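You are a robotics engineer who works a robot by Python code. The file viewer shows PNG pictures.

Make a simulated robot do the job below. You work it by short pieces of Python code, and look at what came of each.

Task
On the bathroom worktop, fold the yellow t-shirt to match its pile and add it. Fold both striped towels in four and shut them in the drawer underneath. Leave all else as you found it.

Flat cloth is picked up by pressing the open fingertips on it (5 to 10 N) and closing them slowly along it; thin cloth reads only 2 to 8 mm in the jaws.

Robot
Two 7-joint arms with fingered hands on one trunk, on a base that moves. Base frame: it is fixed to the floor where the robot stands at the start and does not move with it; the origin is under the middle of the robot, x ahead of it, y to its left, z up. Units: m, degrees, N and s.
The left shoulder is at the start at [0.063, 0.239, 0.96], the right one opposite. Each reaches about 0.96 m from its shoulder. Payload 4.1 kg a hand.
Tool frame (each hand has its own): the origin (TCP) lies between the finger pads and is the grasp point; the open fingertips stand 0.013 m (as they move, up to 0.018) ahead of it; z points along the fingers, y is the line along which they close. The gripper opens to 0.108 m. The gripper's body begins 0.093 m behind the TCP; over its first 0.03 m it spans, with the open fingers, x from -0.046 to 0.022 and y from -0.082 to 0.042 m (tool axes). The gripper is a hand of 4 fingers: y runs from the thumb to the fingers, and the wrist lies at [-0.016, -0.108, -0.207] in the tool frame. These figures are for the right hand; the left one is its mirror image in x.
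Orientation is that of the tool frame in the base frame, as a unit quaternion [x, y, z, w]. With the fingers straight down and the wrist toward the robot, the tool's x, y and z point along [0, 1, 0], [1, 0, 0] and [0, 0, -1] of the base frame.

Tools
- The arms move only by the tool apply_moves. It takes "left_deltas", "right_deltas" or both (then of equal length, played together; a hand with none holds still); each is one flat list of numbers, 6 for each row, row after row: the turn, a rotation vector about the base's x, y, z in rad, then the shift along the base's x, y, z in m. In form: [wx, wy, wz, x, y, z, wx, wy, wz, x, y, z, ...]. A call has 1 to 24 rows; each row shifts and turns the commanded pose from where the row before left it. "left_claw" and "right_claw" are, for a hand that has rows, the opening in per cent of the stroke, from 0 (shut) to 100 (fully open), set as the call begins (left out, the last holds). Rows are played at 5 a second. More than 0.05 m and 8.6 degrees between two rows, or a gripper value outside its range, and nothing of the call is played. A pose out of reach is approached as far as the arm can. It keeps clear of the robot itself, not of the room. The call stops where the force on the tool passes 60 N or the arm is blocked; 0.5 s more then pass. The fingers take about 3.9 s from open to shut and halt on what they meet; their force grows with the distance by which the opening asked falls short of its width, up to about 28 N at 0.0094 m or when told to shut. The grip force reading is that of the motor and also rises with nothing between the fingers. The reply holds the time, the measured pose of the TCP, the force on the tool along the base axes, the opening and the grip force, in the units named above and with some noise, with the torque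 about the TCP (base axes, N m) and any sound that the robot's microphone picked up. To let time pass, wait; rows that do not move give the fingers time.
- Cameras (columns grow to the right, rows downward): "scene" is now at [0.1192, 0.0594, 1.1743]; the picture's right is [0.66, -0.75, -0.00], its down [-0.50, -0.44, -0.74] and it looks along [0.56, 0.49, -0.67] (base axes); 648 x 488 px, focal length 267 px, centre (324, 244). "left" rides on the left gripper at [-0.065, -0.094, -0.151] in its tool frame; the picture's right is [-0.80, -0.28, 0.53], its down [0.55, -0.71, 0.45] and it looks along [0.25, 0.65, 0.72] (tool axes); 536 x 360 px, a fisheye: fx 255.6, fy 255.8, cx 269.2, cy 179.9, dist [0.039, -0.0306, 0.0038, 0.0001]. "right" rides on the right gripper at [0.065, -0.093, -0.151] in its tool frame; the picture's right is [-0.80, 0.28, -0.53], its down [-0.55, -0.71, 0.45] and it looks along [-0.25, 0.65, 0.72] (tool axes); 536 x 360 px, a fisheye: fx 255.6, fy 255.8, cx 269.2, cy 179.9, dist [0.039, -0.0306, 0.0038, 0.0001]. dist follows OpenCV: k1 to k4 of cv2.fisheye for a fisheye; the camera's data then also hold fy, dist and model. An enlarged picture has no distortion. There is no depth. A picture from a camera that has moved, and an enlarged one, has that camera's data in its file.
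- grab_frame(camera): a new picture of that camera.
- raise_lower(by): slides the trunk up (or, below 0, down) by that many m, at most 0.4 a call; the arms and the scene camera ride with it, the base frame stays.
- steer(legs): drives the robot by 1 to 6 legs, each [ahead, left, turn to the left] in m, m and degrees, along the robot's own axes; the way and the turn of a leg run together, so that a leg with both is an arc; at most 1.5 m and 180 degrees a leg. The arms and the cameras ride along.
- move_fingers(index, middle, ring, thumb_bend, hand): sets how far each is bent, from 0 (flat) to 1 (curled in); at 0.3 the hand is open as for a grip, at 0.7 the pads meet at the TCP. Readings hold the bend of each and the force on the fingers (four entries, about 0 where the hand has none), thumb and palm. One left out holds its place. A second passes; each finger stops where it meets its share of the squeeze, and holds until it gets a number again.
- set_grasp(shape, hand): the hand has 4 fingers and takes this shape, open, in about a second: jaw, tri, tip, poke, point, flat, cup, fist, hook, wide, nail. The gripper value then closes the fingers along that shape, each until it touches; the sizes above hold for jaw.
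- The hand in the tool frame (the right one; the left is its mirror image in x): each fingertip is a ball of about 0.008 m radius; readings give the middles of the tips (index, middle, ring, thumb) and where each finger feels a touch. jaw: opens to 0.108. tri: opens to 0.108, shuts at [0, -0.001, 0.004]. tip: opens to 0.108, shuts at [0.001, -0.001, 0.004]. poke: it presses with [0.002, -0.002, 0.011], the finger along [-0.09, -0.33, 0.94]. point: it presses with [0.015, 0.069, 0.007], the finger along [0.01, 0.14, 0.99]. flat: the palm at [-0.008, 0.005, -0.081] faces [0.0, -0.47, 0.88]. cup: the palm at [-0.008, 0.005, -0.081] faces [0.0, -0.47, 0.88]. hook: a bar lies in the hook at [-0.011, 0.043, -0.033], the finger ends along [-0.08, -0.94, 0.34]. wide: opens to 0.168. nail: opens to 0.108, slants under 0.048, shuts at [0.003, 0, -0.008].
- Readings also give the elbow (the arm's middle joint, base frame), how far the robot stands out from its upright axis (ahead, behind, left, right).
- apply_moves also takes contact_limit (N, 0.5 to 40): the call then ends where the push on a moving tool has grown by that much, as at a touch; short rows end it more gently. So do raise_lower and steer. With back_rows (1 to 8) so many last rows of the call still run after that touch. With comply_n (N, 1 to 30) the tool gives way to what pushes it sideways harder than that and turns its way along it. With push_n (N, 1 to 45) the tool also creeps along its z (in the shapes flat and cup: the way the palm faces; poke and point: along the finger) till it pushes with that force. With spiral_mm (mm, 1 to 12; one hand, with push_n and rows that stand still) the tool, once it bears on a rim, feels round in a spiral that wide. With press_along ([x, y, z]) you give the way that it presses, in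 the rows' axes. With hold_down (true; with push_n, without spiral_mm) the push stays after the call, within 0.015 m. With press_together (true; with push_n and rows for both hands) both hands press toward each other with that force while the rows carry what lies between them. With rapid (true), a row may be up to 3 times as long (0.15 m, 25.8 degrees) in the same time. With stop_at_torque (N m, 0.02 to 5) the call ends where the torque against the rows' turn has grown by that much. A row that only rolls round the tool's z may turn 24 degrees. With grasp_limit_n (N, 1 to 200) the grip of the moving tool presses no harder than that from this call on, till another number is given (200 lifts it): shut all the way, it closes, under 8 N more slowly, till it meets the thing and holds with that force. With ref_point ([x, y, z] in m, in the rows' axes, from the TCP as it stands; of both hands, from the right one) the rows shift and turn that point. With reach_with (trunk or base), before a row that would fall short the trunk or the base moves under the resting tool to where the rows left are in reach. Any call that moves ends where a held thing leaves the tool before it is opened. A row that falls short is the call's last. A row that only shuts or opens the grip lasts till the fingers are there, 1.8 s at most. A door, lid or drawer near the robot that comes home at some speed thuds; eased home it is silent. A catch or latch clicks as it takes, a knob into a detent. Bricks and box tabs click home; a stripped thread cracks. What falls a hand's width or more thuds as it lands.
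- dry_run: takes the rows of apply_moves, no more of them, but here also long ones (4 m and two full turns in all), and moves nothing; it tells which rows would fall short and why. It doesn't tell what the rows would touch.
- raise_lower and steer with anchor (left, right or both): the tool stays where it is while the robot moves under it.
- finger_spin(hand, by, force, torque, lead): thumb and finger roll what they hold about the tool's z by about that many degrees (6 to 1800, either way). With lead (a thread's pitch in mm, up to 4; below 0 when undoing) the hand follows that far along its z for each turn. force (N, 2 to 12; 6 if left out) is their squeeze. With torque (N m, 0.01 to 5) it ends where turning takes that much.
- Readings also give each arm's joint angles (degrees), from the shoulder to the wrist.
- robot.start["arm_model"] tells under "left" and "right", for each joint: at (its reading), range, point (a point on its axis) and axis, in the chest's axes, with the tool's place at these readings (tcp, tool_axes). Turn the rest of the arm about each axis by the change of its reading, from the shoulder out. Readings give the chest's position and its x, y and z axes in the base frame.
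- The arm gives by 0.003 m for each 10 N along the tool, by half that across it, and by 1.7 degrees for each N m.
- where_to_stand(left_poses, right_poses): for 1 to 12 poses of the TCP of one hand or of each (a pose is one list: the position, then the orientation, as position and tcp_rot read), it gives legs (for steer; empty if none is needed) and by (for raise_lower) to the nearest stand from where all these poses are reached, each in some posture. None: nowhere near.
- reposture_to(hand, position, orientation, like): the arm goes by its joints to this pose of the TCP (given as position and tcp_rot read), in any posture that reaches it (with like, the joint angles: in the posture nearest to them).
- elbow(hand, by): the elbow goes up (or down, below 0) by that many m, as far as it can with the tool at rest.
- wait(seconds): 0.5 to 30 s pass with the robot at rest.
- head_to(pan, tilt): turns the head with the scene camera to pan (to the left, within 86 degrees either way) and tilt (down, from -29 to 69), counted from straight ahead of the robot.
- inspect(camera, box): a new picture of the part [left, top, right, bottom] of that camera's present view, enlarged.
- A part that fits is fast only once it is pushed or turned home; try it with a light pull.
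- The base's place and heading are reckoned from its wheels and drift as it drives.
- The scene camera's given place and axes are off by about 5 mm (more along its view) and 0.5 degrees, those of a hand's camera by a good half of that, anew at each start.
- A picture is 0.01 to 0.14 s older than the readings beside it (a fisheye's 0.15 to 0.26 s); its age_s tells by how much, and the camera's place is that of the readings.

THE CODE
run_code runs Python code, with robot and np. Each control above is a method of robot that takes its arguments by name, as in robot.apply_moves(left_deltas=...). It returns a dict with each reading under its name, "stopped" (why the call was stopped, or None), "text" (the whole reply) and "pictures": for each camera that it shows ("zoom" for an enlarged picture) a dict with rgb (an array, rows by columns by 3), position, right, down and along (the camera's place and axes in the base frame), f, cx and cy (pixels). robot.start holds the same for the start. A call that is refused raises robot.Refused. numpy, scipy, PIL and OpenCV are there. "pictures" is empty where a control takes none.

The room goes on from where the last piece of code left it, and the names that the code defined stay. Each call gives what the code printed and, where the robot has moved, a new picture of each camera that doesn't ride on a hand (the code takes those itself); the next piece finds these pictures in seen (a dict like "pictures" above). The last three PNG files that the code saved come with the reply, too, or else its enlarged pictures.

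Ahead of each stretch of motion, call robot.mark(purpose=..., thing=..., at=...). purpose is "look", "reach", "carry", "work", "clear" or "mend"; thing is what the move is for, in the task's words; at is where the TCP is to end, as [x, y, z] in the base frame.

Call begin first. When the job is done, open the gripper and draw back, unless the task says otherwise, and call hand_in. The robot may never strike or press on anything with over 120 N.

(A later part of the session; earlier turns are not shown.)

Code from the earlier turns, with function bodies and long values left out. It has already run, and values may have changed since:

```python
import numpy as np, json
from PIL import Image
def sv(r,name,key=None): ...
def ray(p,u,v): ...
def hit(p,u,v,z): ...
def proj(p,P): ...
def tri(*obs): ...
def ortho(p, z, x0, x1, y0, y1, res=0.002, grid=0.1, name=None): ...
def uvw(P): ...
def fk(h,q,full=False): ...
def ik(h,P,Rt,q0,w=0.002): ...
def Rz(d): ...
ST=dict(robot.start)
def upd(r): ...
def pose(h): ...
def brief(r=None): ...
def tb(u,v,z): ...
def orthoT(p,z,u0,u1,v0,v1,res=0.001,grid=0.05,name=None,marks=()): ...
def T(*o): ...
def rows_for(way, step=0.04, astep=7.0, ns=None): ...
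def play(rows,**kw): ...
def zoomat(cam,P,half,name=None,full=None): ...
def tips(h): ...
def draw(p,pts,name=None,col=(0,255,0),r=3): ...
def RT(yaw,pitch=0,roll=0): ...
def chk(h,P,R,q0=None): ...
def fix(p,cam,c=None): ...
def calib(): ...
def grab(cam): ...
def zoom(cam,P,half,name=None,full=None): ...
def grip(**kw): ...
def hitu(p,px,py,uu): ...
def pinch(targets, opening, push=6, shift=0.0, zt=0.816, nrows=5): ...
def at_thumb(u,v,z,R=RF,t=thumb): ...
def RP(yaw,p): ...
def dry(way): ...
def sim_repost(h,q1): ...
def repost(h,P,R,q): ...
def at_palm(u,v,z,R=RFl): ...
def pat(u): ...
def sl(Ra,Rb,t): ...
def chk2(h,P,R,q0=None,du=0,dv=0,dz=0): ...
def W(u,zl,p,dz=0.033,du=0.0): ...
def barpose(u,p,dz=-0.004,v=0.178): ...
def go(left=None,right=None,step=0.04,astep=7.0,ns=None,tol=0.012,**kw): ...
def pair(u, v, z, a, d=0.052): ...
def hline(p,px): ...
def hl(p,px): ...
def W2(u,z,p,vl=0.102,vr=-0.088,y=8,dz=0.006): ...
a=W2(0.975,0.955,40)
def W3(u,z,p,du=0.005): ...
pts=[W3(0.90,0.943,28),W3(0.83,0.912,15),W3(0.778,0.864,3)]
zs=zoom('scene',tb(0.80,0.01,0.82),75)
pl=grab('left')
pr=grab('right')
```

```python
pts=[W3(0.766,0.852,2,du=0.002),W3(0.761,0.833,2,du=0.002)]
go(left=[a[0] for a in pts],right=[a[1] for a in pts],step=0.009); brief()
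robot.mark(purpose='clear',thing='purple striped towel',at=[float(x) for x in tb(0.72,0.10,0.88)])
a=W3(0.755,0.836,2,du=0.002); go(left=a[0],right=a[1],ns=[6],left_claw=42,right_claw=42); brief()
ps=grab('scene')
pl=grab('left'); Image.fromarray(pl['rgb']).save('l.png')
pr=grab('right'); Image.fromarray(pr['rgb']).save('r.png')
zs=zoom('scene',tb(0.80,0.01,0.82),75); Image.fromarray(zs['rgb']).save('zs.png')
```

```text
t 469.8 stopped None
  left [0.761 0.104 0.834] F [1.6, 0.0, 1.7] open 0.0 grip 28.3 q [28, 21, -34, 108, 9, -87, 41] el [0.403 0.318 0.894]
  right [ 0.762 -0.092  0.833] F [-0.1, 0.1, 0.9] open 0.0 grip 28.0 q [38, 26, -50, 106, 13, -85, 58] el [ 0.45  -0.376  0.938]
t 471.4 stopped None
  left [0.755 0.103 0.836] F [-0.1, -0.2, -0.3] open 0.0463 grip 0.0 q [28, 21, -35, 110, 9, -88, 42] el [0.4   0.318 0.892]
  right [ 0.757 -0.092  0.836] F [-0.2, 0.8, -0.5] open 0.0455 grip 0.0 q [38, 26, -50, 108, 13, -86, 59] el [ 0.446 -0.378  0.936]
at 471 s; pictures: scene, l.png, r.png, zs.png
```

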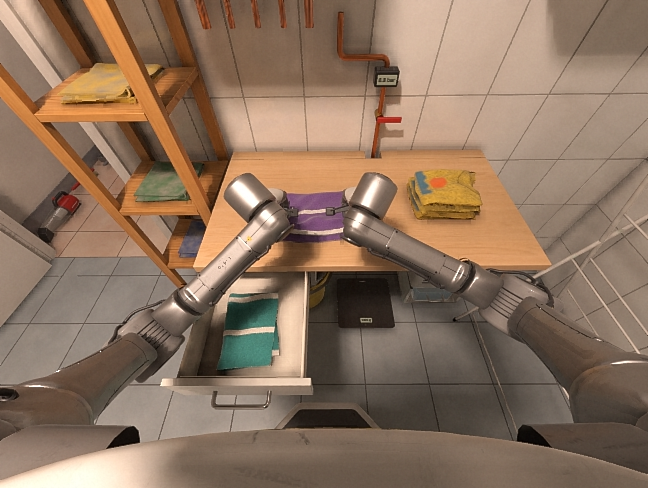

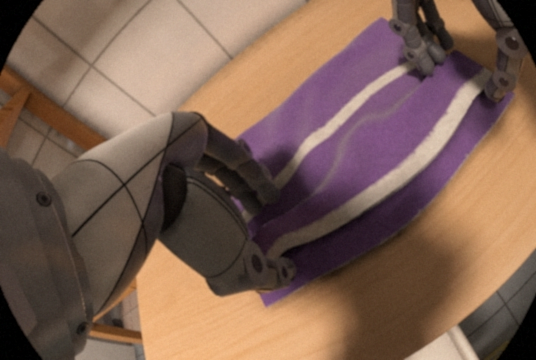

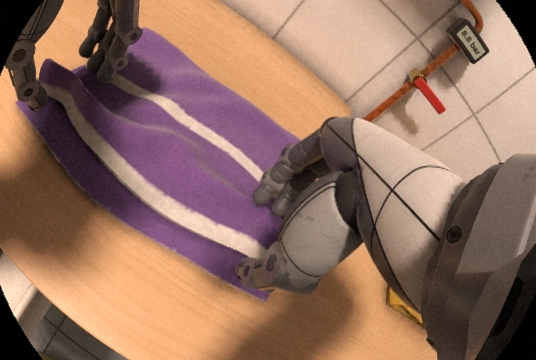

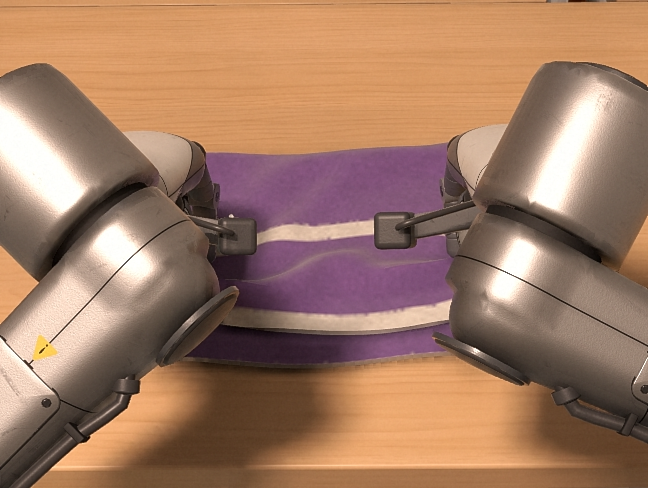

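```python
pts=[W3(0.748,0.831,-5,du=0.002),W3(0.695,0.830,-5,du=0.002),W3(0.69,0.87,0,du=0.002)]
go(left=[a[0] for a in pts],right=[a[1] for a in pts],step=[0.01,0.011,0.02]); brief()
ps=grab('scene')
pl=grab('left'); Image.fromarray(pl['rgb']).save('l.png')
pr=grab('right'); Image.fromarray(pr['rgb']).save('r.png')
zs=zoom('scene',tb(0.80,0.01,0.82),75); Image.fromarray(zs['rgb']).save('zs.png')
```

```text
t 473.7 stopped None
  left [0.69  0.103 0.871] F [0.1, 0.3, -0.6] open 0.0463 grip 0.0 q [25, 21, -35, 123, 9, -100, 44] el [0.384 0.325 0.884]
  right [ 0.691 -0.093  0.871] F [0.0, 0.9, -3.0] open 0.0452 grip 0.1 q [36, 27, -50, 121, 14, -98, 61] el [ 0.437 -0.388  0.932]
at 474 s; pictures: scene, l.png, r.png, zs.png
```

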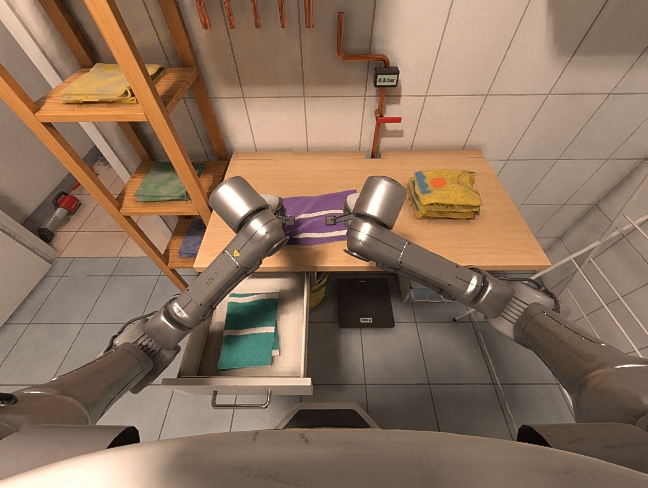

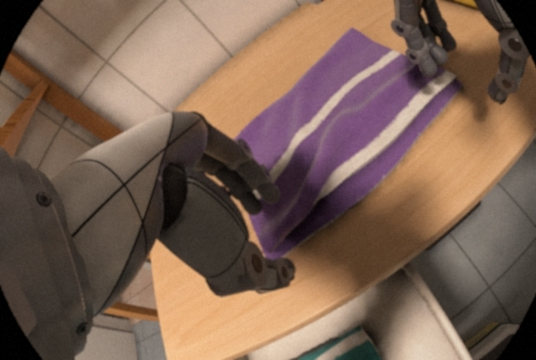

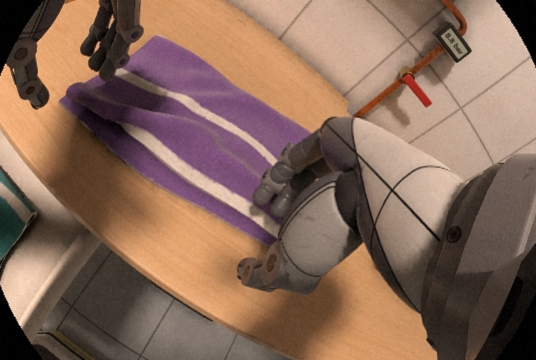

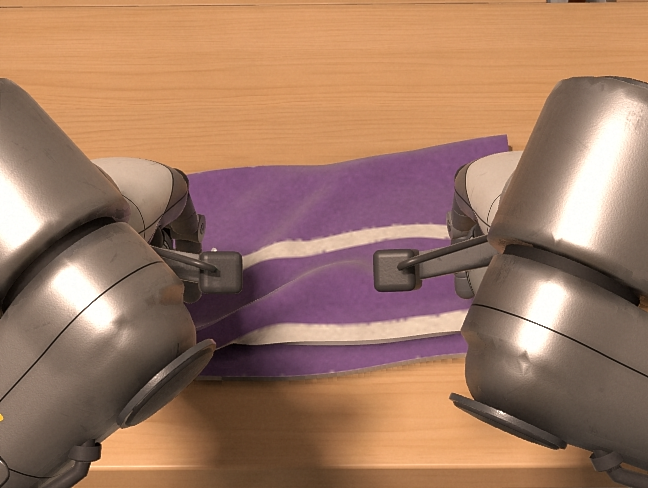

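```python
za=zoom('left',tb(0.73,0.10,0.815),75); Image.fromarray(za['rgb']).save('za.png')
zb=zoom('right',tb(0.73,0.10,0.815),55); Image.fromarray(zb['rgb']).save('zb.png')
zc=zoom('left',tb(0.76,-0.07,0.815),60); Image.fromarray(zc['rgb']).save('zc.png')
```

```text
at 474 s; pictures: za.png, zb.png, zc.png
```

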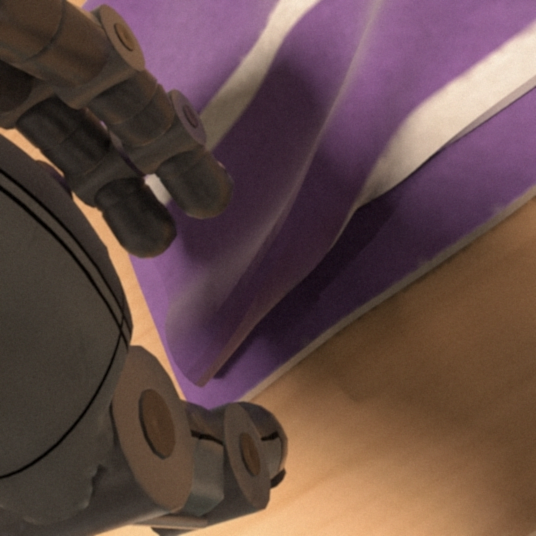

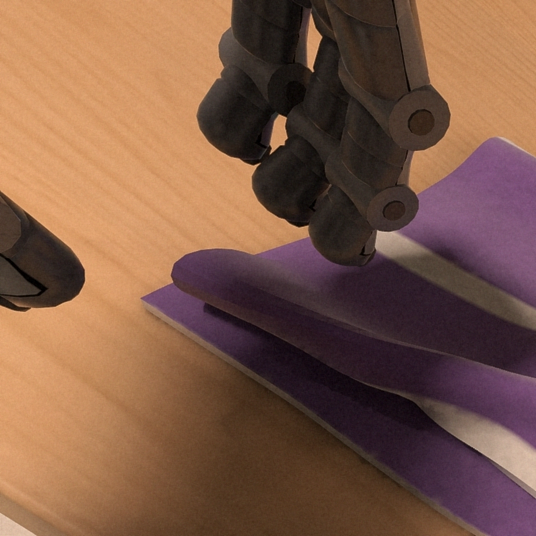

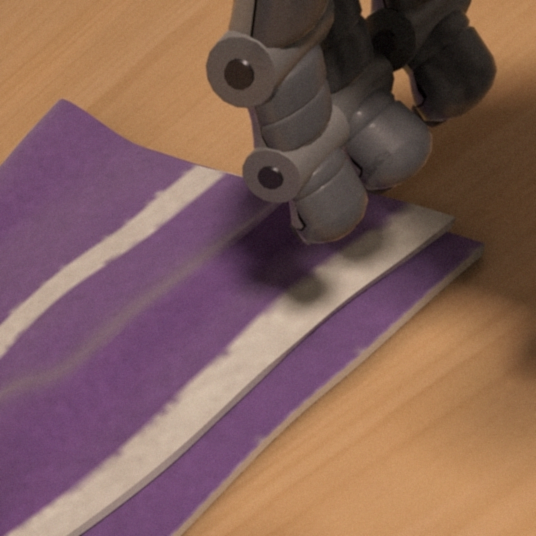

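```python
print('roll front at side edge',T((za,200,385),(zb,176,272)))
print('roll top at side edge',T((za,170,320),(zb,225,250)))
print('white start',T((za,358,205),(zb,416,400)))
print('bottom corner',uvw(hit(zb,142,299,0.806)),'stripe left end',uvw(hit(zb,385,238,0.812)),'fold left',uvw(hit(zb,497,138,0.818)))
print('right top corner',uvw(hit(zc,453,217,0.812)),'bottom',uvw(hit(zc,484,243,0.806)),'fold right',uvw(hit(zc,63,99,0.818)))
orthoT(za,0.825,0.66,0.84,0.0,0.18,res=0.0003,grid=0.02,name='o.png')
orthoT(zb,0.825,0.66,0.84,0.0,0.18,res=0.0003,grid=0.02,name='o2.png')
```

```text
roll front at side edge (array([0.705, 0.133, 0.818]), [0.0005, 0.0005])
roll top at side edge (array([0.72 , 0.129, 0.826]), [0.0022, 0.0022])
white start (array([0.728, 0.068, 0.807]), [0.0005, 0.0005])
bottom corner [0.698 0.138 0.806] stripe left end [0.776 0.125 0.812] fold left [0.865 0.148 0.818]
right top corner [ 0.735 -0.135  0.812] bottom [ 0.725 -0.135  0.806] fold right [ 0.921 -0.129  0.818]
at 474 s; pictures: o.png, o2.png
```

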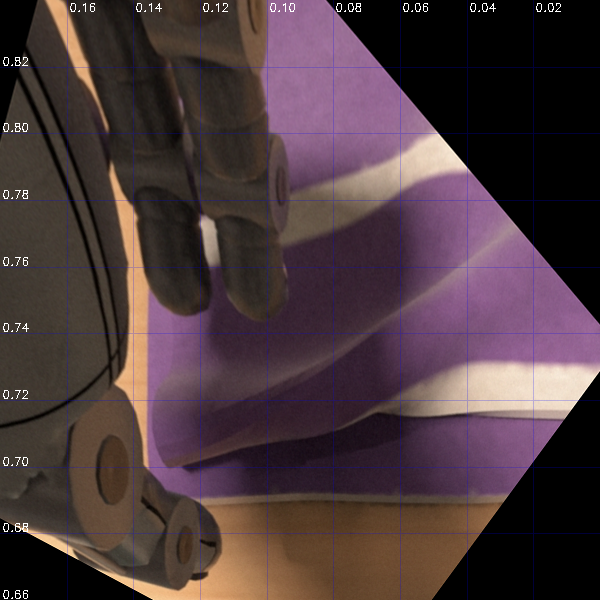

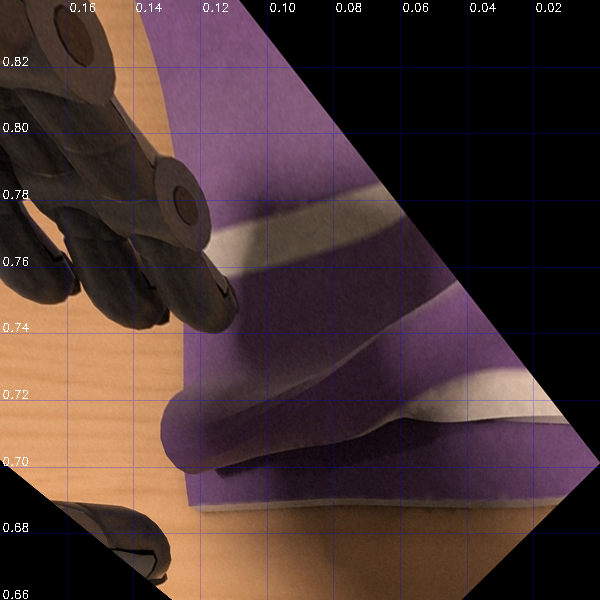

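```python
RM=RT(8,4,0)
robot.mark(purpose='mend',thing='tucked corner of the purple striped towel',at=[float(x) for x in tb(0.717,0.11,0.823)])
go(left=[(tb(0.716,0.11,0.85),RM),(tb(0.717,0.11,0.823),RM)],step=[0.012,0.009],astep=4,left_claw=28)
r=grip(left=0,n=5); brief(); print(r['left_fingertips'])
if ST['left_grip_force']>22:
    go(left=[(tb(0.722,0.11,0.845),RM),(tb(0.728,0.11,0.872),RT(8,-8,0))],step=0.009); brief()
ps=grab('scene')
za=zoom('left',tb(0.73,0.10,0.84),85); Image.fromarray(za['rgb']).save('za.png')
zb=zoom('right',tb(0.75,0.08,0.83),75); Image.fromarray(zb['rgb']).save('zb.png')
zs=zoom('scene',tb(0.80,0.01,0.82),75); Image.fromarray(zs['rgb']).save('zs.png')
```

```text
t 479.0 stopped None
  left [0.716 0.109 0.823] F [0.8, -0.8, 3.5] open 0.0 grip 27.9 q [22, 18, -38, 114, -4, -93, 53] el [0.364 0.307 0.868]
  right [ 0.691 -0.093  0.87 ] F [-0.2, -0.2, -2.2] open 0.0452 grip 0.1 q [36, 27, -50, 121, 14, -98, 61] el [ 0.438 -0.387  0.932]
[[-0.0093, 0.0025, 0.0051], [0.0082, 0.0051, 0.0061], [0.0274, 0.0, 0.0002], [0.0, -0.0128, 0.0044]]
t 480.9 stopped None
  left [0.728 0.11  0.871] F [-0.1, 0.1, -1.0] open 0.0 grip 28.2 q [32, 16, -30, 111, 10, -108, 50] el [0.424 0.284 0.9  ]
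  right [ 0.692 -0.093  0.87 ] F [-0.3, -0.6, -1.1] open 0.0452 grip 0.0 q [36, 27, -50, 121, 14, -98, 61] el [ 0.437 -0.388  0.932]
at 481 s; pictures: scene, za.png, zb.png, zs.png
```

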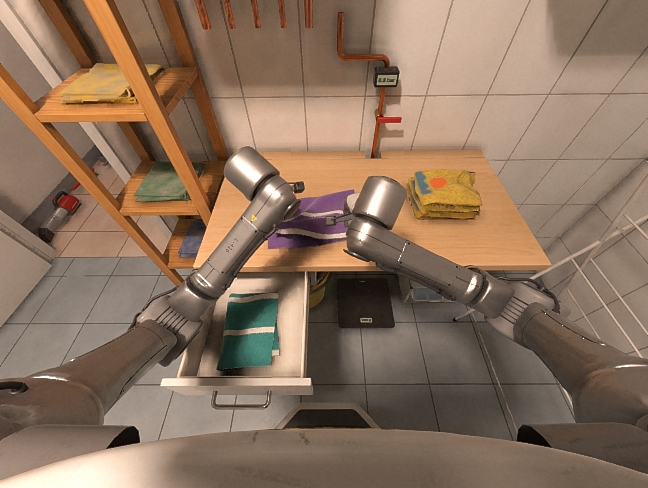

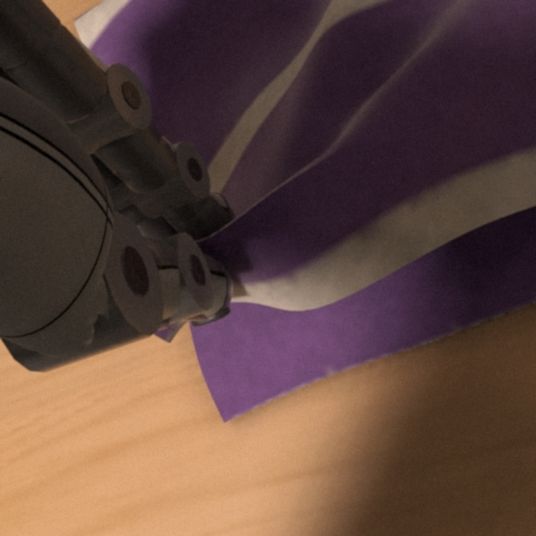

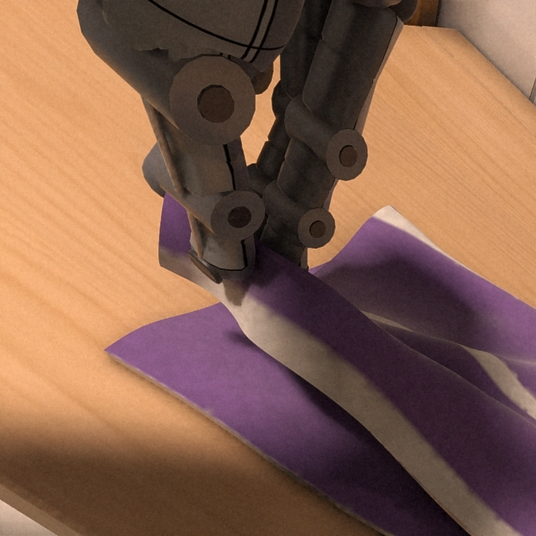

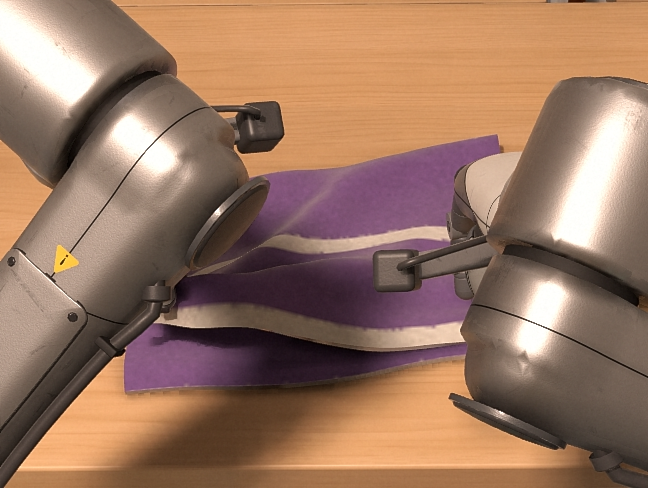

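```python
robot.mark(purpose='clear',thing='purple striped towel',at=[float(x) for x in tb(0.75,0.11,0.89)])
go(left=(tb(0.735,0.116,0.864),RT(4,-3,0)),step=0.008,astep=4)
go(left=(tb(0.735,0.116,0.868),RT(2,0,0)),ns=[4],left_claw=65)
go(left=(tb(0.77,0.10,0.895),RT(-35,1,0)),right=(tb(0.70,-0.085,0.885),RT(45,1,0)),step=0.03,astep=7,right_claw=65); brief()
ps=grab('scene')
zs=zoom('scene',tb(0.80,0.01,0.82),75); Image.fromarray(zs['rgb']).save('zs.png')
pl=grab('left'); Image.fromarray(pl['rgb']).save('l.png')
pr=grab('right'); Image.fromarray(pr['rgb']).save('r.png')
```

```text
t 484.9 stopped None
  left [0.77  0.099 0.896] F [0.5, 0.3, 0.7] open 0.0699 grip 0.1 q [35, 28, -29, 111, 38, -84, 16] el [0.442 0.357 0.941]
  right [ 0.7   -0.086  0.885] F [-0.7, 0.0, -2.0] open 0.0694 grip 0.1 q [40, 38, -47, 121, 42, -75, 27] el [ 0.45  -0.447  0.983]
at 485 s; pictures: scene, zs.png, l.png, r.png
```

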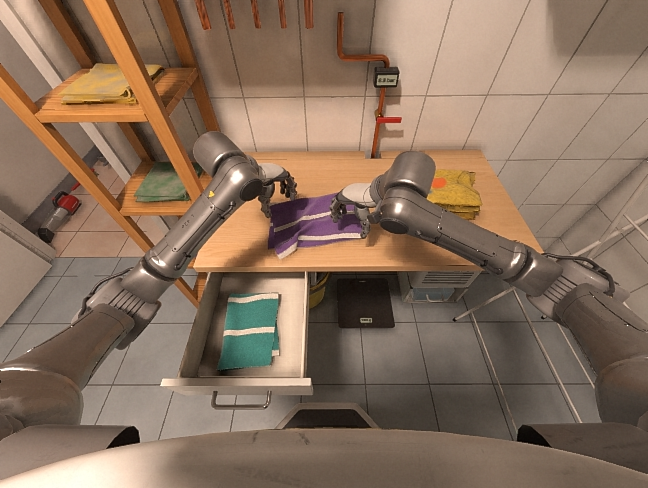

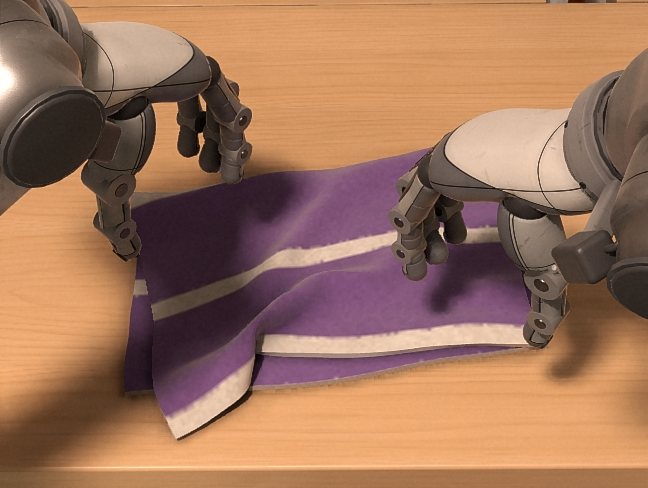

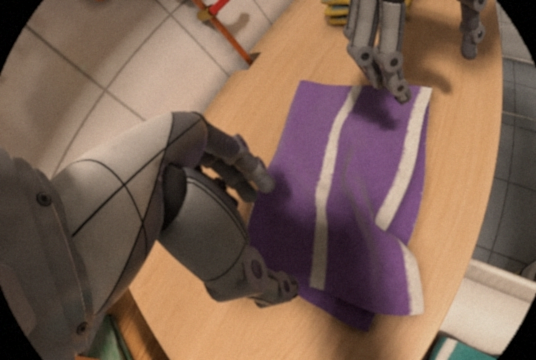

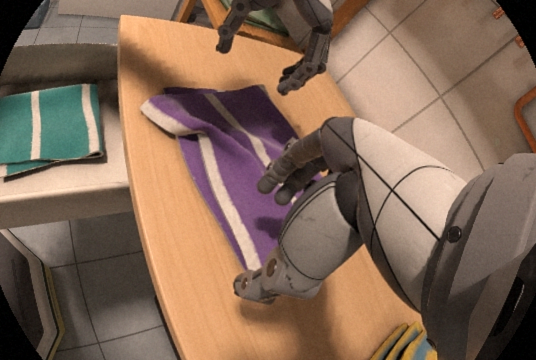

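```python
za=zoom('left',tb(0.74,0.08,0.81),95); Image.fromarray(za['rgb']).save('za.png')
orthoT(zs,0.808,0.62,0.96,-0.17,0.19,res=0.0005,name='o.png')
orthoT(za,0.808,0.62,0.86,-0.04,0.20,res=0.0004,grid=0.02,name='o2.png')
print(np.array([uvw(t) for t in tips('left')]))
```

```text
[[0.8   0.069 0.892]
 [0.81  0.083 0.893]
 [0.822 0.098 0.896]
 [0.737 0.129 0.892]]
at 485 s; pictures: za.png, o.png, o2.png
```

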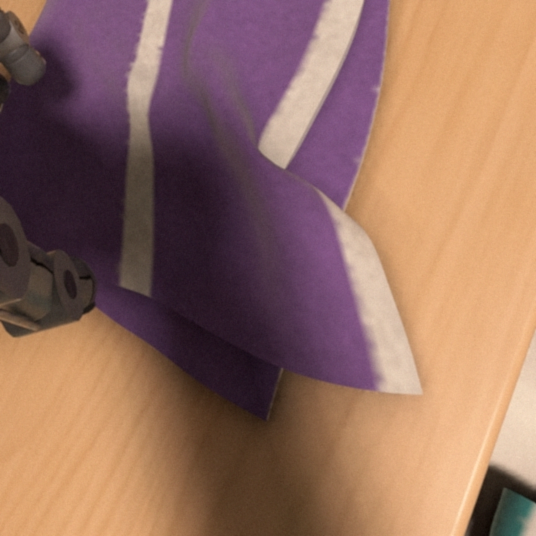

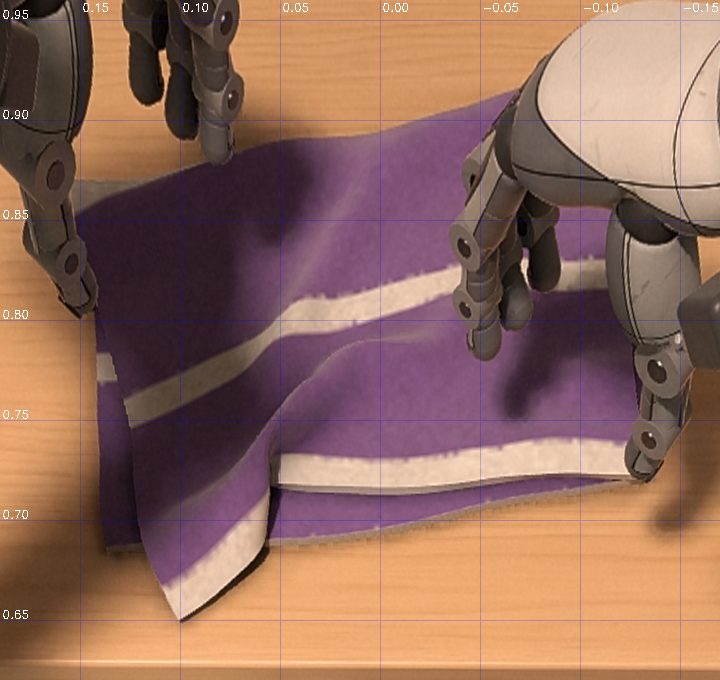

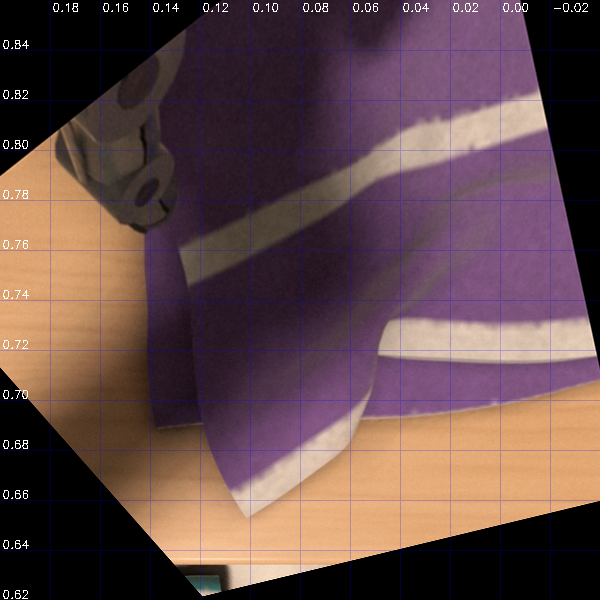

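```python
th_t=np.array(ST['left_fingertips'][3]); RS=RT(-35,25,0)
a=at_thumb(0.664,0.099,0.845,RS,th_t); b=at_thumb(0.664,0.099,0.816,RS,th_t)
chk('left',*b)
robot.mark(purpose='mend',thing='corner of the purple striped towel',at=[float(x) for x in b[0]])
go(left=[a,b],step=[0.03,0.011],astep=6)
r=upd(robot.apply_moves(left_deltas=[0.]*12,push_n=4)); brief(); print(uvw(tips('left')[3]))
d1=tb(0.010,0.024,0)/4; d2=tb(0.010,0.014,0)/3
r=upd(robot.apply_moves(left_deltas=list(np.tile(np.r_[0,0,0,d1],4))+list(np.tile(np.r_[0,0,0,d2],3)),push_n=4)); brief(); print(uvw(tips('left')[3]))
ps=grab('scene')
zs=zoom('scene',tb(0.80,0.01,0.82),75); orthoT(zs,0.808,0.62,0.96,-0.17,0.19,res=0.0005,name='o.png')
pl=grab('left'); Image.fromarray(pl['rgb']).save('l.png')
zb=zoom('right',tb(0.73,0.07,0.81),70); Image.fromarray(zb['rgb']).save('zb.png')
```

```text
left [0.692 0.073 0.837] q [8, 22, -29, 123, 17, -55, 9] err 0.0 0.0 elbow [0.275 0.344 0.849] wrist [0.55  0.192 0.979]
t 487.4 stopped None
  left [0.692 0.073 0.836] F [-0.5, -0.6, 2.6] open 0.0699 grip 0.1 q [9, 24, -31, 123, 16, -54, 12] el [0.275 0.355 0.852]
  right [ 0.7   -0.085  0.885] F [-0.9, -0.5, -0.9] open 0.0694 grip 0.0 q [40, 38, -47, 121, 42, -74, 27] el [ 0.45  -0.446  0.983]
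[0.664 0.099 0.814]
t 489.2 stopped None
  left [0.714 0.11  0.833] F [-0.2, -1.8, 2.9] open 0.0686 grip 0.0 q [10, 29, -28, 120, 22, -50, 10] el [0.285 0.385 0.868]
  right [ 0.7   -0.085  0.885] F [-0.8, -0.5, -0.8] open 0.0694 grip 0.0 q [40, 38, -47, 121, 42, -74, 27] el [ 0.45  -0.446  0.983]
[0.686 0.133 0.812]
at 489 s; pictures: scene, o.png, l.png, zb.png
```

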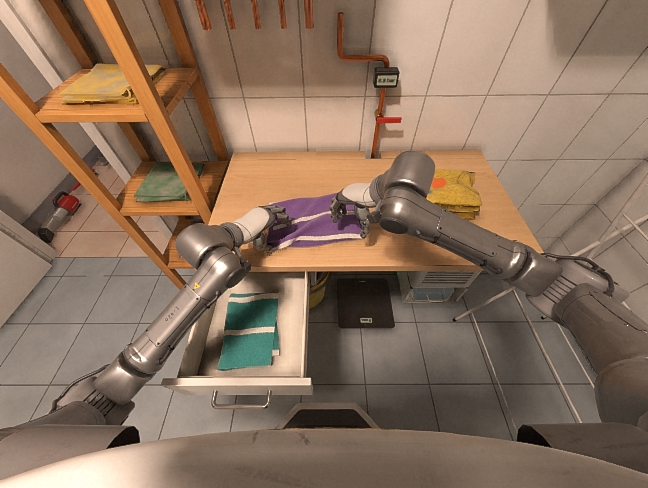

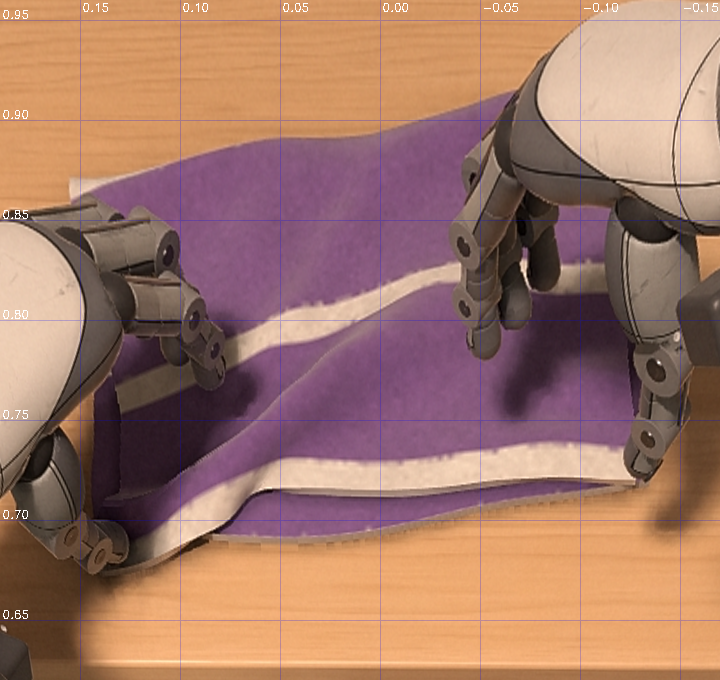

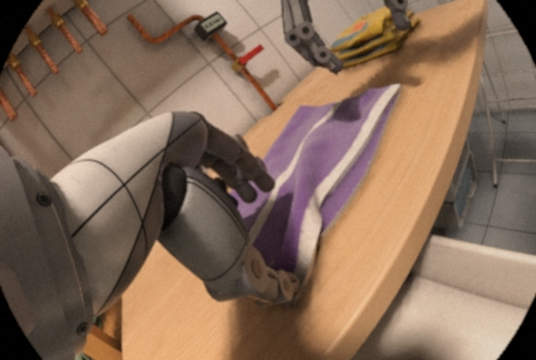

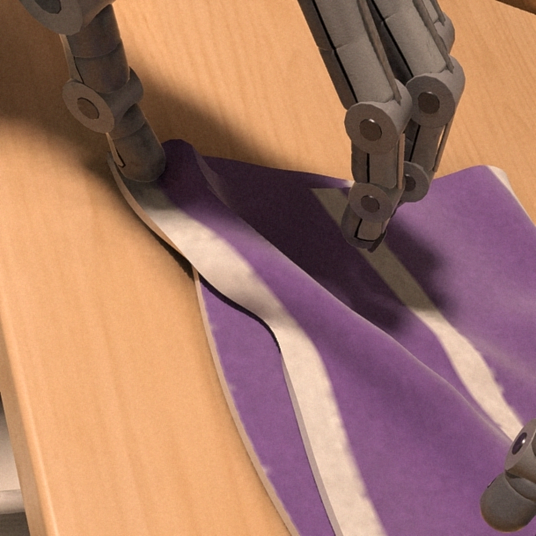

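```python
yaw=5
CL=(0.847,0.012); CR=(0.741,0.003)
RLp=RT(-90+yaw,1.3,0); RRp=RT(90+yaw,1.0,0)
P0,R0=pose('left')
wl=[(P0+np.array([0,0,0.03]),R0),(tb(0.80,0.075,0.885),RT(-60,8,0)),(tb(*CL,0.862),RLp)]
wr=[(tb(0.70,-0.083,0.885),RT(52,1,0)),(tb(0.712,-0.06,0.88),RT(75,1,0)),(tb(*CR,0.862),RRp)]
rows=rows_for({'left':wl+[(tb(*CL,0.815),RLp)],'right':wr+[(tb(*CR,0.815),RRp)]},[0.015,0.035,0.025,0.02])
t=robot.dry_run(left_deltas=rows['left'].ravel().tolist(),right_deltas=rows['right'].ravel().tolist())['text']; print(t)
if 'every row is in reach' in t:
    robot.mark(purpose='reach',thing='middle of the purple striped towel',at=[float(x) for x in tb(*CR,0.82)])
    go(left=wl,right=wr,step=[0.015,0.035,0.025]); brief()
tl=np.array([uvw(t) for t in tips('left')]); tr=np.array([uvw(t) for t in tips('right')]); print(tl); print(tr)
ps=grab('scene')
zs=zoom('scene',tb(0.80,0.01,0.82),75); orthoT(zs,0.810,0.62,0.96,-0.17,0.19,res=0.0005,name='o.png',marks=[t[:2] for t in list(tl)+list(tr)])
pl=grab('left'); Image.fromarray(pl['rgb']).save('l.png')
pr=grab('right'); Image.fromarray(pr['rgb']).save('r.png')
```

```text
every row is in reach
left fingertips at the last pose, as now bent (base frame): [[0.772, 0.336, 0.811], [0.789, 0.345, 0.811], [0.805, 0.354, 0.815], [0.741, 0.415, 0.81]]
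right fingertips at the last pose, as now bent (base frame): [[0.637, 0.354, 0.81], [0.653, 0.365, 0.811], [0.669, 0.374, 0.815], [0.692, 0.289, 0.811]]
t 492.0 stopped None
  left [0.848 0.012 0.861] F [0.1, -0.2, 0.8] open 0.0699 grip 0.2 q [60, 24, -43, 69, 82, -72, -44] el [0.547 0.291 1.053]
  right [0.74  0.004 0.862] F [1.6, -0.9, -3.3] open 0.0694 grip 0.1 q [57, 28, -52, 92, 83, -69, -34] el [ 0.533 -0.363  1.041]
[[ 0.843 -0.03   0.858]
 [ 0.861 -0.029  0.858]
 [ 0.879 -0.029  0.862]
 [ 0.848  0.055  0.856]]
[[ 0.728  0.045  0.858]
 [ 0.746  0.047  0.858]
 [ 0.764  0.05   0.862]
 [ 0.749 -0.037  0.858]]
at 492 s; pictures: scene, o.png, l.png, r.png
```

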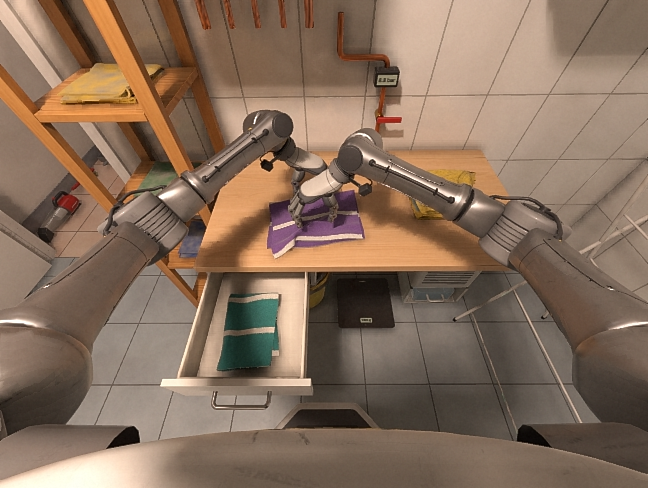

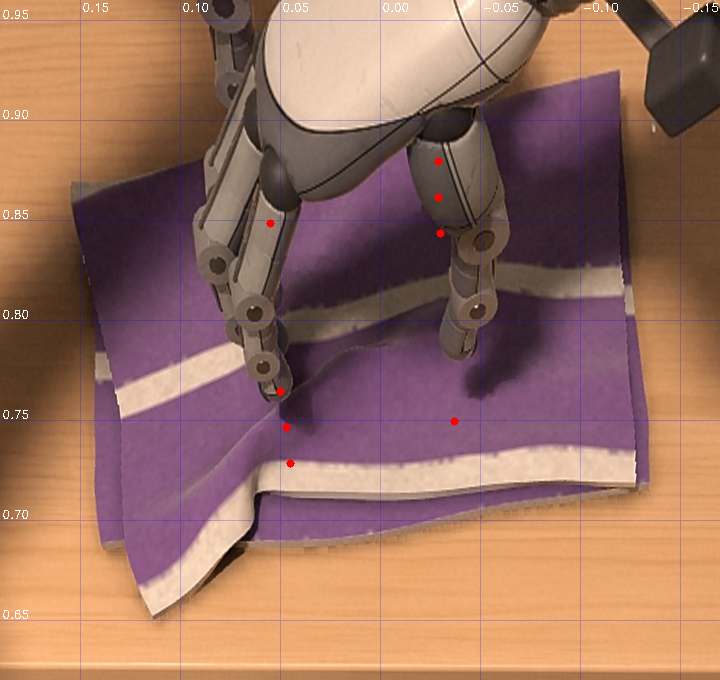

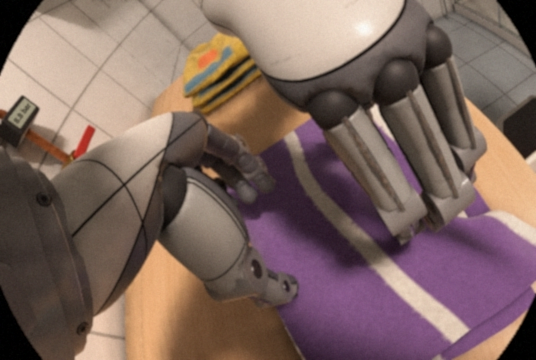

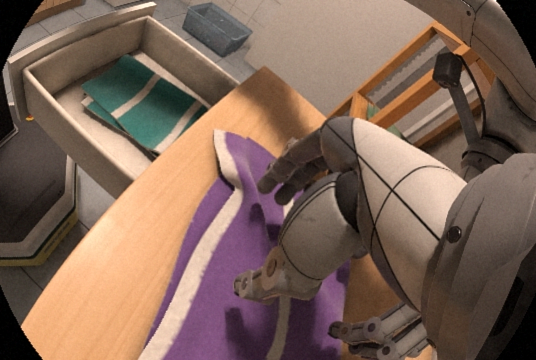

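```python
CR=(0.739,0.002); CL=(0.845,0.012)
go(left=(tb(*CL,0.845),RLp),right=(tb(*CR,0.845),RRp),step=0.012,left_claw=62,right_claw=62)
r=pinch({'left':(tb(*CL,0),RLp),'right':(tb(*CR,0),RRp)},62,push=8,zt=0.827,nrows=9)
zs=zoom('scene',tb(0.78,0.01,0.83),65); Image.fromarray(zs['rgb']).save('z0.png')
if min(ST['left_grip_force'],ST['right_grip_force'])>22:
    robot.mark(purpose='work',thing='purple striped towel',at=[float(x) for x in tb(*CR,0.95)])
    PL,_=pose('left'); PR,_=pose('right')
    go(left=(PL+np.array([0,0,0.07]),RLp),right=(PR+np.array([0,0,0.07]),RRp),step=0.012); brief()
ps=grab('scene')
zs=zoom('scene',tb(0.76,0.01,0.84),60); Image.fromarray(zs['rgb']).save('zs.png')
pl=grab('left'); Image.fromarray(pl['rgb']).save('l.png')
```

```text
t 501.7 stopped None
  left [0.845 0.012 0.819] F [-1.2, 0.4, 8.7] open 0.0 grip 27.4 q [57, 23, -43, 66, 81, -69, -48] el [0.54  0.284 1.034]
  right [0.739 0.003 0.82 ] F [1.4, 2.2, 8.0] open 0.0013 grip 27.6 q [54, 27, -54, 89, 81, -66, -37] el [ 0.523 -0.357  1.022]
left [[-0.0081, 0.0003, 0.0038], [0.0063, 0.003, 0.0054], [0.0279, 0.0006, 0.0011], [0.001, -0.0197, 0.0039]]
right [[0.009, 0.0056, 0.0054], [-0.0102, 0.0112, 0.0045], [-0.0275, 0.0019, -0.0003], [0.0, -0.0143, 0.0031]]
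t 503.4 stopped None
  left [0.845 0.012 0.886] F [-1.6, -1.2, -0.5] open 0.0 grip 28.1 q [60, 26, -42, 72, 82, -74, -41] el [0.549 0.297 1.06 ]
  right [0.739 0.003 0.886] F [0.3, 0.5, -1.9] open 0.0 grip 27.9 q [58, 29, -51, 94, 84, -71, -32] el [ 0.537 -0.366  1.051]
at 503 s; pictures: scene, z0.png, zs.png, l.png
```

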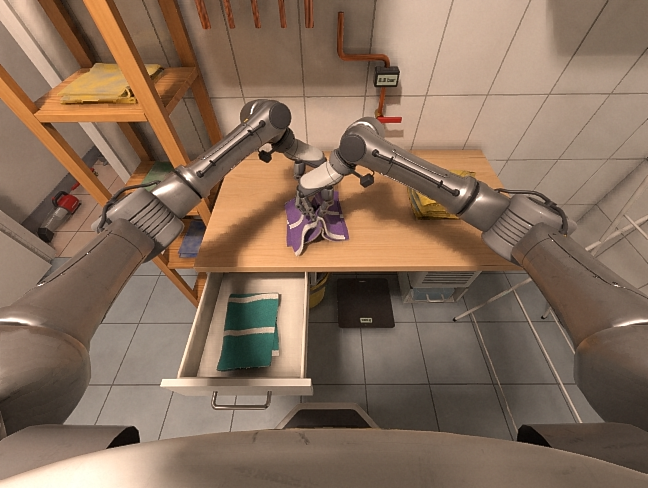

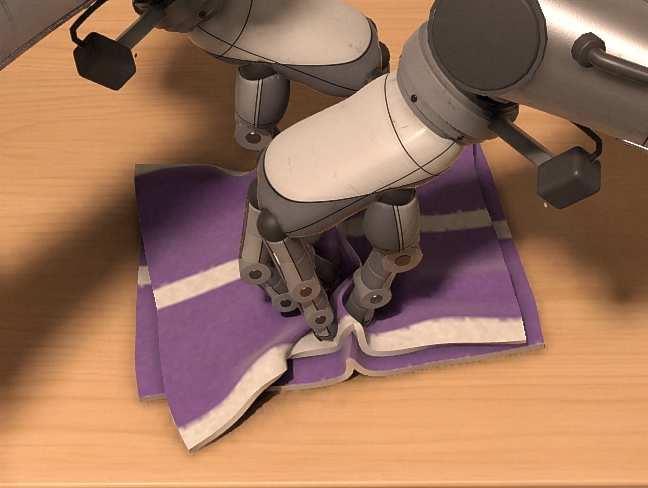

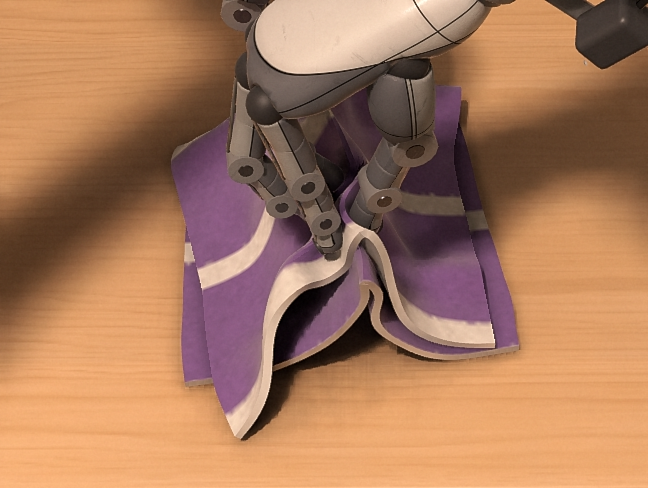

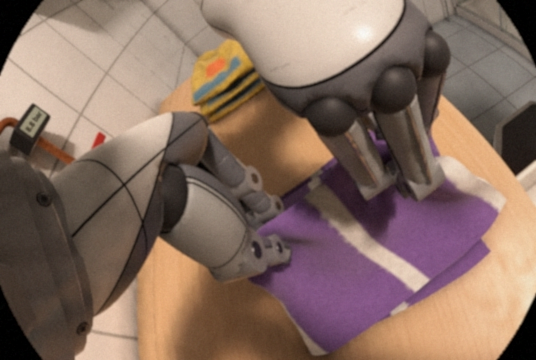

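```python
def pair2(u,v,z,a,d=0.0532):
    e=np.array([np.cos(np.radians(a)),np.sin(np.radians(a))])*d
    return (tb(u+e[0],v+e[1],z),RT(-90+a,1.3,0)),(tb(u-e[0],v-e[1],z),RT(90+a,1.0,0))
pts=[pair2(0.792,0.0075,0.935,5),pair2(0.765,0.018,0.965,4)]
go(left=[p[0] for p in pts],right=[p[1] for p in pts],step=[0.013,0.016]); brief()
ps=grab('scene')
zs=zoom('scene',tb(0.73,0.02,0.89),55); Image.fromarray(zs['rgb']).save('zs.png')
za=zoom('left',tb(0.77,0.02,0.90),110); Image.fromarray(za['rgb']).save('za.png')
zb=zoom('right',tb(0.76,0.02,0.90),110); Image.fromarray(zb['rgb']).save('zb.png')
```

```text
t 505.3 stopped None
  left [0.818 0.022 0.965] F [-0.5, -2.0, -1.0] open 0.0 grip 28.3 q [62, 31, -38, 84, 85, -80, -33] el [0.55  0.328 1.083]
  right [0.712 0.014 0.965] F [2.0, 1.2, -2.5] open 0.0 grip 28.3 q [62, 31, -48, 103, 85, -75, -21] el [ 0.548 -0.372  1.083]
at 506 s; pictures: scene, zs.png, za.png, zb.png
```

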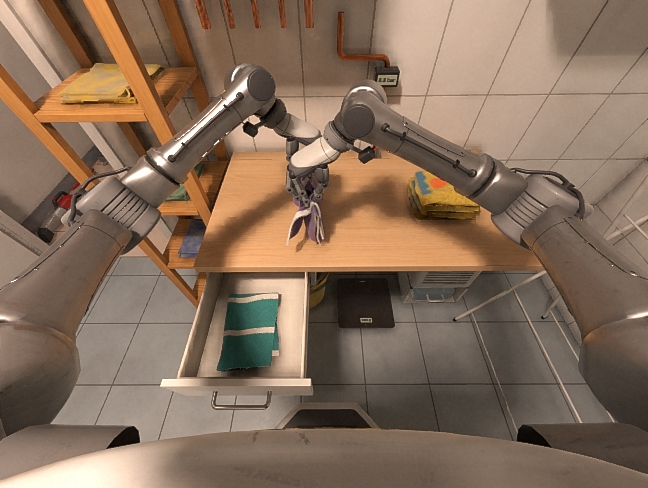

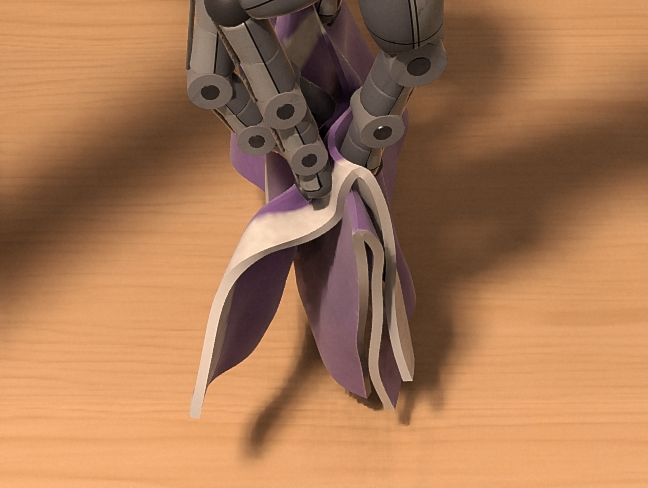

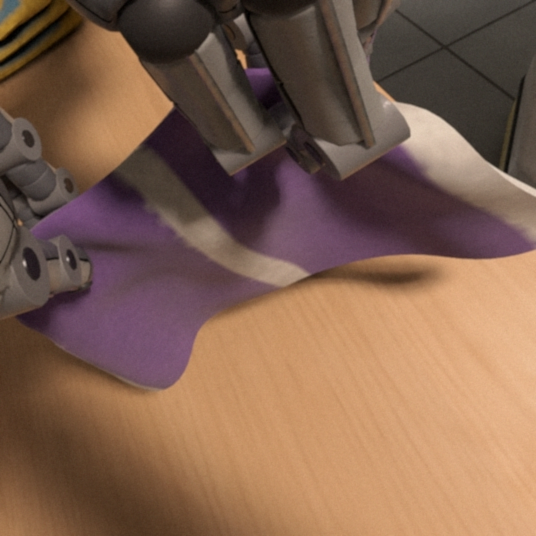

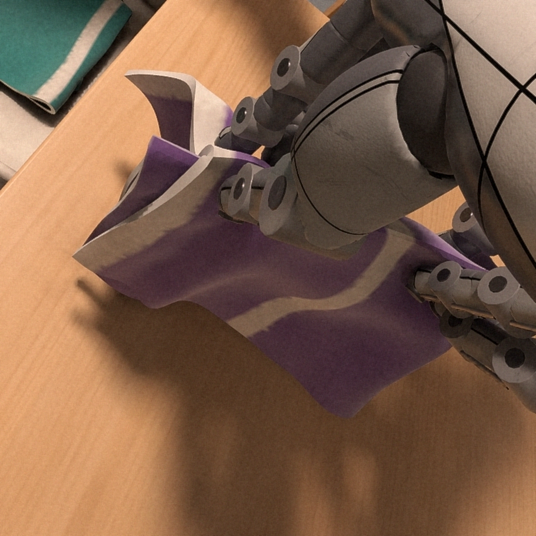

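```python
print('TR',T((zs,408,379),(zb,75,258)))
print('TL',T((zs,196,415),(zb,126,75)))
print('inner crease near end',T((zs,365,234),(zb,152,137)))
for u in (0.68,0.70): print('BR',uvw(hitu(zs,395,410,u)),'BL',uvw(hitu(zs,366,397,u)))
print('far right corner',uvw(hitu(zb,349,417,0.88)),uvw(hitu(zb,349,417,0.87)),'far left',T((za,165,388),(zs,232,165)))
def path(u0):
    return [pair2(0.64,0.10,0.962,2),pair2(0.54,0.19,0.95,0),pair2(u0,0.245,0.90,0),pair2(u0,0.256,0.845,0),pair2(u0,0.245,0.818,0),pair2(u0,0.21,0.798,0),pair2(u0,0.17,0.765,0),pair2(u0,0.135,0.738,0)]
pts=path(0.51)
rows=rows_for({'left':[p[0] for p in pts],'right':[p[1] for p in pts]},0.045)
print(len(rows['left']),robot.dry_run(left_deltas=rows['left'].ravel().tolist(),right_deltas=rows['right'].ravel().tolist())['text'])
q=None
for p in pts: q=chk('left',*p[0],q)
q=None
for p in pts: q=chk('right',*p[1],q)
```

```text
TR (array([ 0.686, -0.017,  0.85 ]), [0.001, 0.001])
TL (array([0.65 , 0.072, 0.872]), [0.001, 0.001])
inner crease near end (array([ 0.672, -0.001,  0.959]), [0.0005, 0.0005])
BR [ 0.68  -0.011  0.836] BL [0.68  0.002 0.845]
BR [ 0.7   -0.01   0.809] BL [0.7   0.003 0.82 ]
far right corner [ 0.88  -0.01   0.835] [ 0.87  -0.013  0.848] far left (array([0.836, 0.072, 0.84 ]), [0.0012, 0.0012])
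17 every row is in reach
left fingertips at the last pose, as now bent (base frame): [[0.443, 0.36, 0.733], [0.457, 0.366, 0.732], [0.476, 0.375, 0.736], [0.443, 0.382, 0.733]]
right fingertips at the last pose, as now bent (base frame): [[0.342, 0.319, 0.733], [0.357, 0.333, 0.735], [0.377, 0.332, 0.738], [0.359, 0.306, 0.734]]
left [0.693 0.102 0.962] q [46, 46, -32, 114, 89, -81, -25] err 0.0 0.0 elbow [0.473 0.44  1.051] wrist [0.706 0.215 1.166]
left [0.593 0.19  0.95 ] q [30, 60, -21, 130, 96, -79, -29] err 0.0 0.0 elbow [0.368 0.527 1.055] wrist [0.609 0.303 1.154]
left [0.563 0.245 0.9  ] q [17, 65, -16, 131, 97, -75, -40] err 0.0 0.0 elbow [0.301 0.553 1.052] wrist [0.579 0.358 1.104]
left [0.563 0.256 0.845] q [13, 63, -20, 127, 92, -73, -46] err 0.0 0.0 elbow [0.286 0.547 1.029] wrist [0.579 0.369 1.049]
left [0.563 0.245 0.818] q [12, 60, -23, 125, 88, -72, -46] err 0.0 0.0 elbow [0.286 0.537 1.012] wrist [0.579 0.358 1.022]
left [0.563 0.21  0.798] q [14, 55, -27, 126, 82, -72, -43] err 0.0 0.0 elbow [0.296 0.518 0.987] wrist [0.579 0.323 1.002]
left [0.563 0.17  0.765] q [15, 49, -33, 124, 75, -71, -41] err 0.0 0.0 elbow [0.305 0.49  0.956] wrist [0.579 0.283 0.969]
left [0.563 0.135 0.738] q [15, 44, -37, 121, 69, -70, -40] err 0.0 0.0 elbow [0.312 0.463 0.932] wrist [0.579 0.248 0.942]
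right [0.587 0.098 0.962] q [59, 23, -54, 120, 68, -76, 4] err 0.0 0.0 elbow [ 0.544 -0.326  1.039] wrist [ 0.607 -0.013  1.167]
right [0.487 0.19  0.95 ] q [59, 8, -63, 122, 52, -80, 21] err 0.0 0.0 elbow [ 0.532 -0.23   1.009] wrist [0.503 0.078 1.155]
right [0.457 0.245 0.9  ] q [56, 1, -71, 114, 44, -76, 22] err 0.0 0.0 elbow [ 0.509 -0.185  0.985] wrist [0.473 0.133 1.105]
right [0.457 0.256 0.845] q [52, 0, -76, 108, 40, -70, 19] err 0.0 0.0 elbow [ 0.491 -0.186  0.963] wrist [0.473 0.144 1.05 ]
right [0.457 0.245 0.818] q [50, 1, -78, 108, 38, -68, 18] err 0.0 0.0 elbow [ 0.484 -0.2    0.95 ] wrist [0.473 0.133 1.023]
right [0.457 0.21  0.798] q [47, 6, -79, 111, 37, -66, 17] err 0.0 0.0 elbow [ 0.478 -0.237  0.938] wrist [0.473 0.098 1.003]
right [0.457 0.17  0.765] q [43, 12, -81, 114, 34, -63, 15] err 0.0 0.0 elbow [ 0.464 -0.28   0.925] wrist [0.473 0.058 0.97 ]
right [0.457 0.135 0.738] q [40, 17, -83, 115, 33, -60, 12] err 0.0 0.0 elbow [ 0.451 -0.316  0.918] wrist [0.473 0.023 0.943]
at 506 s; pictures: scene
```

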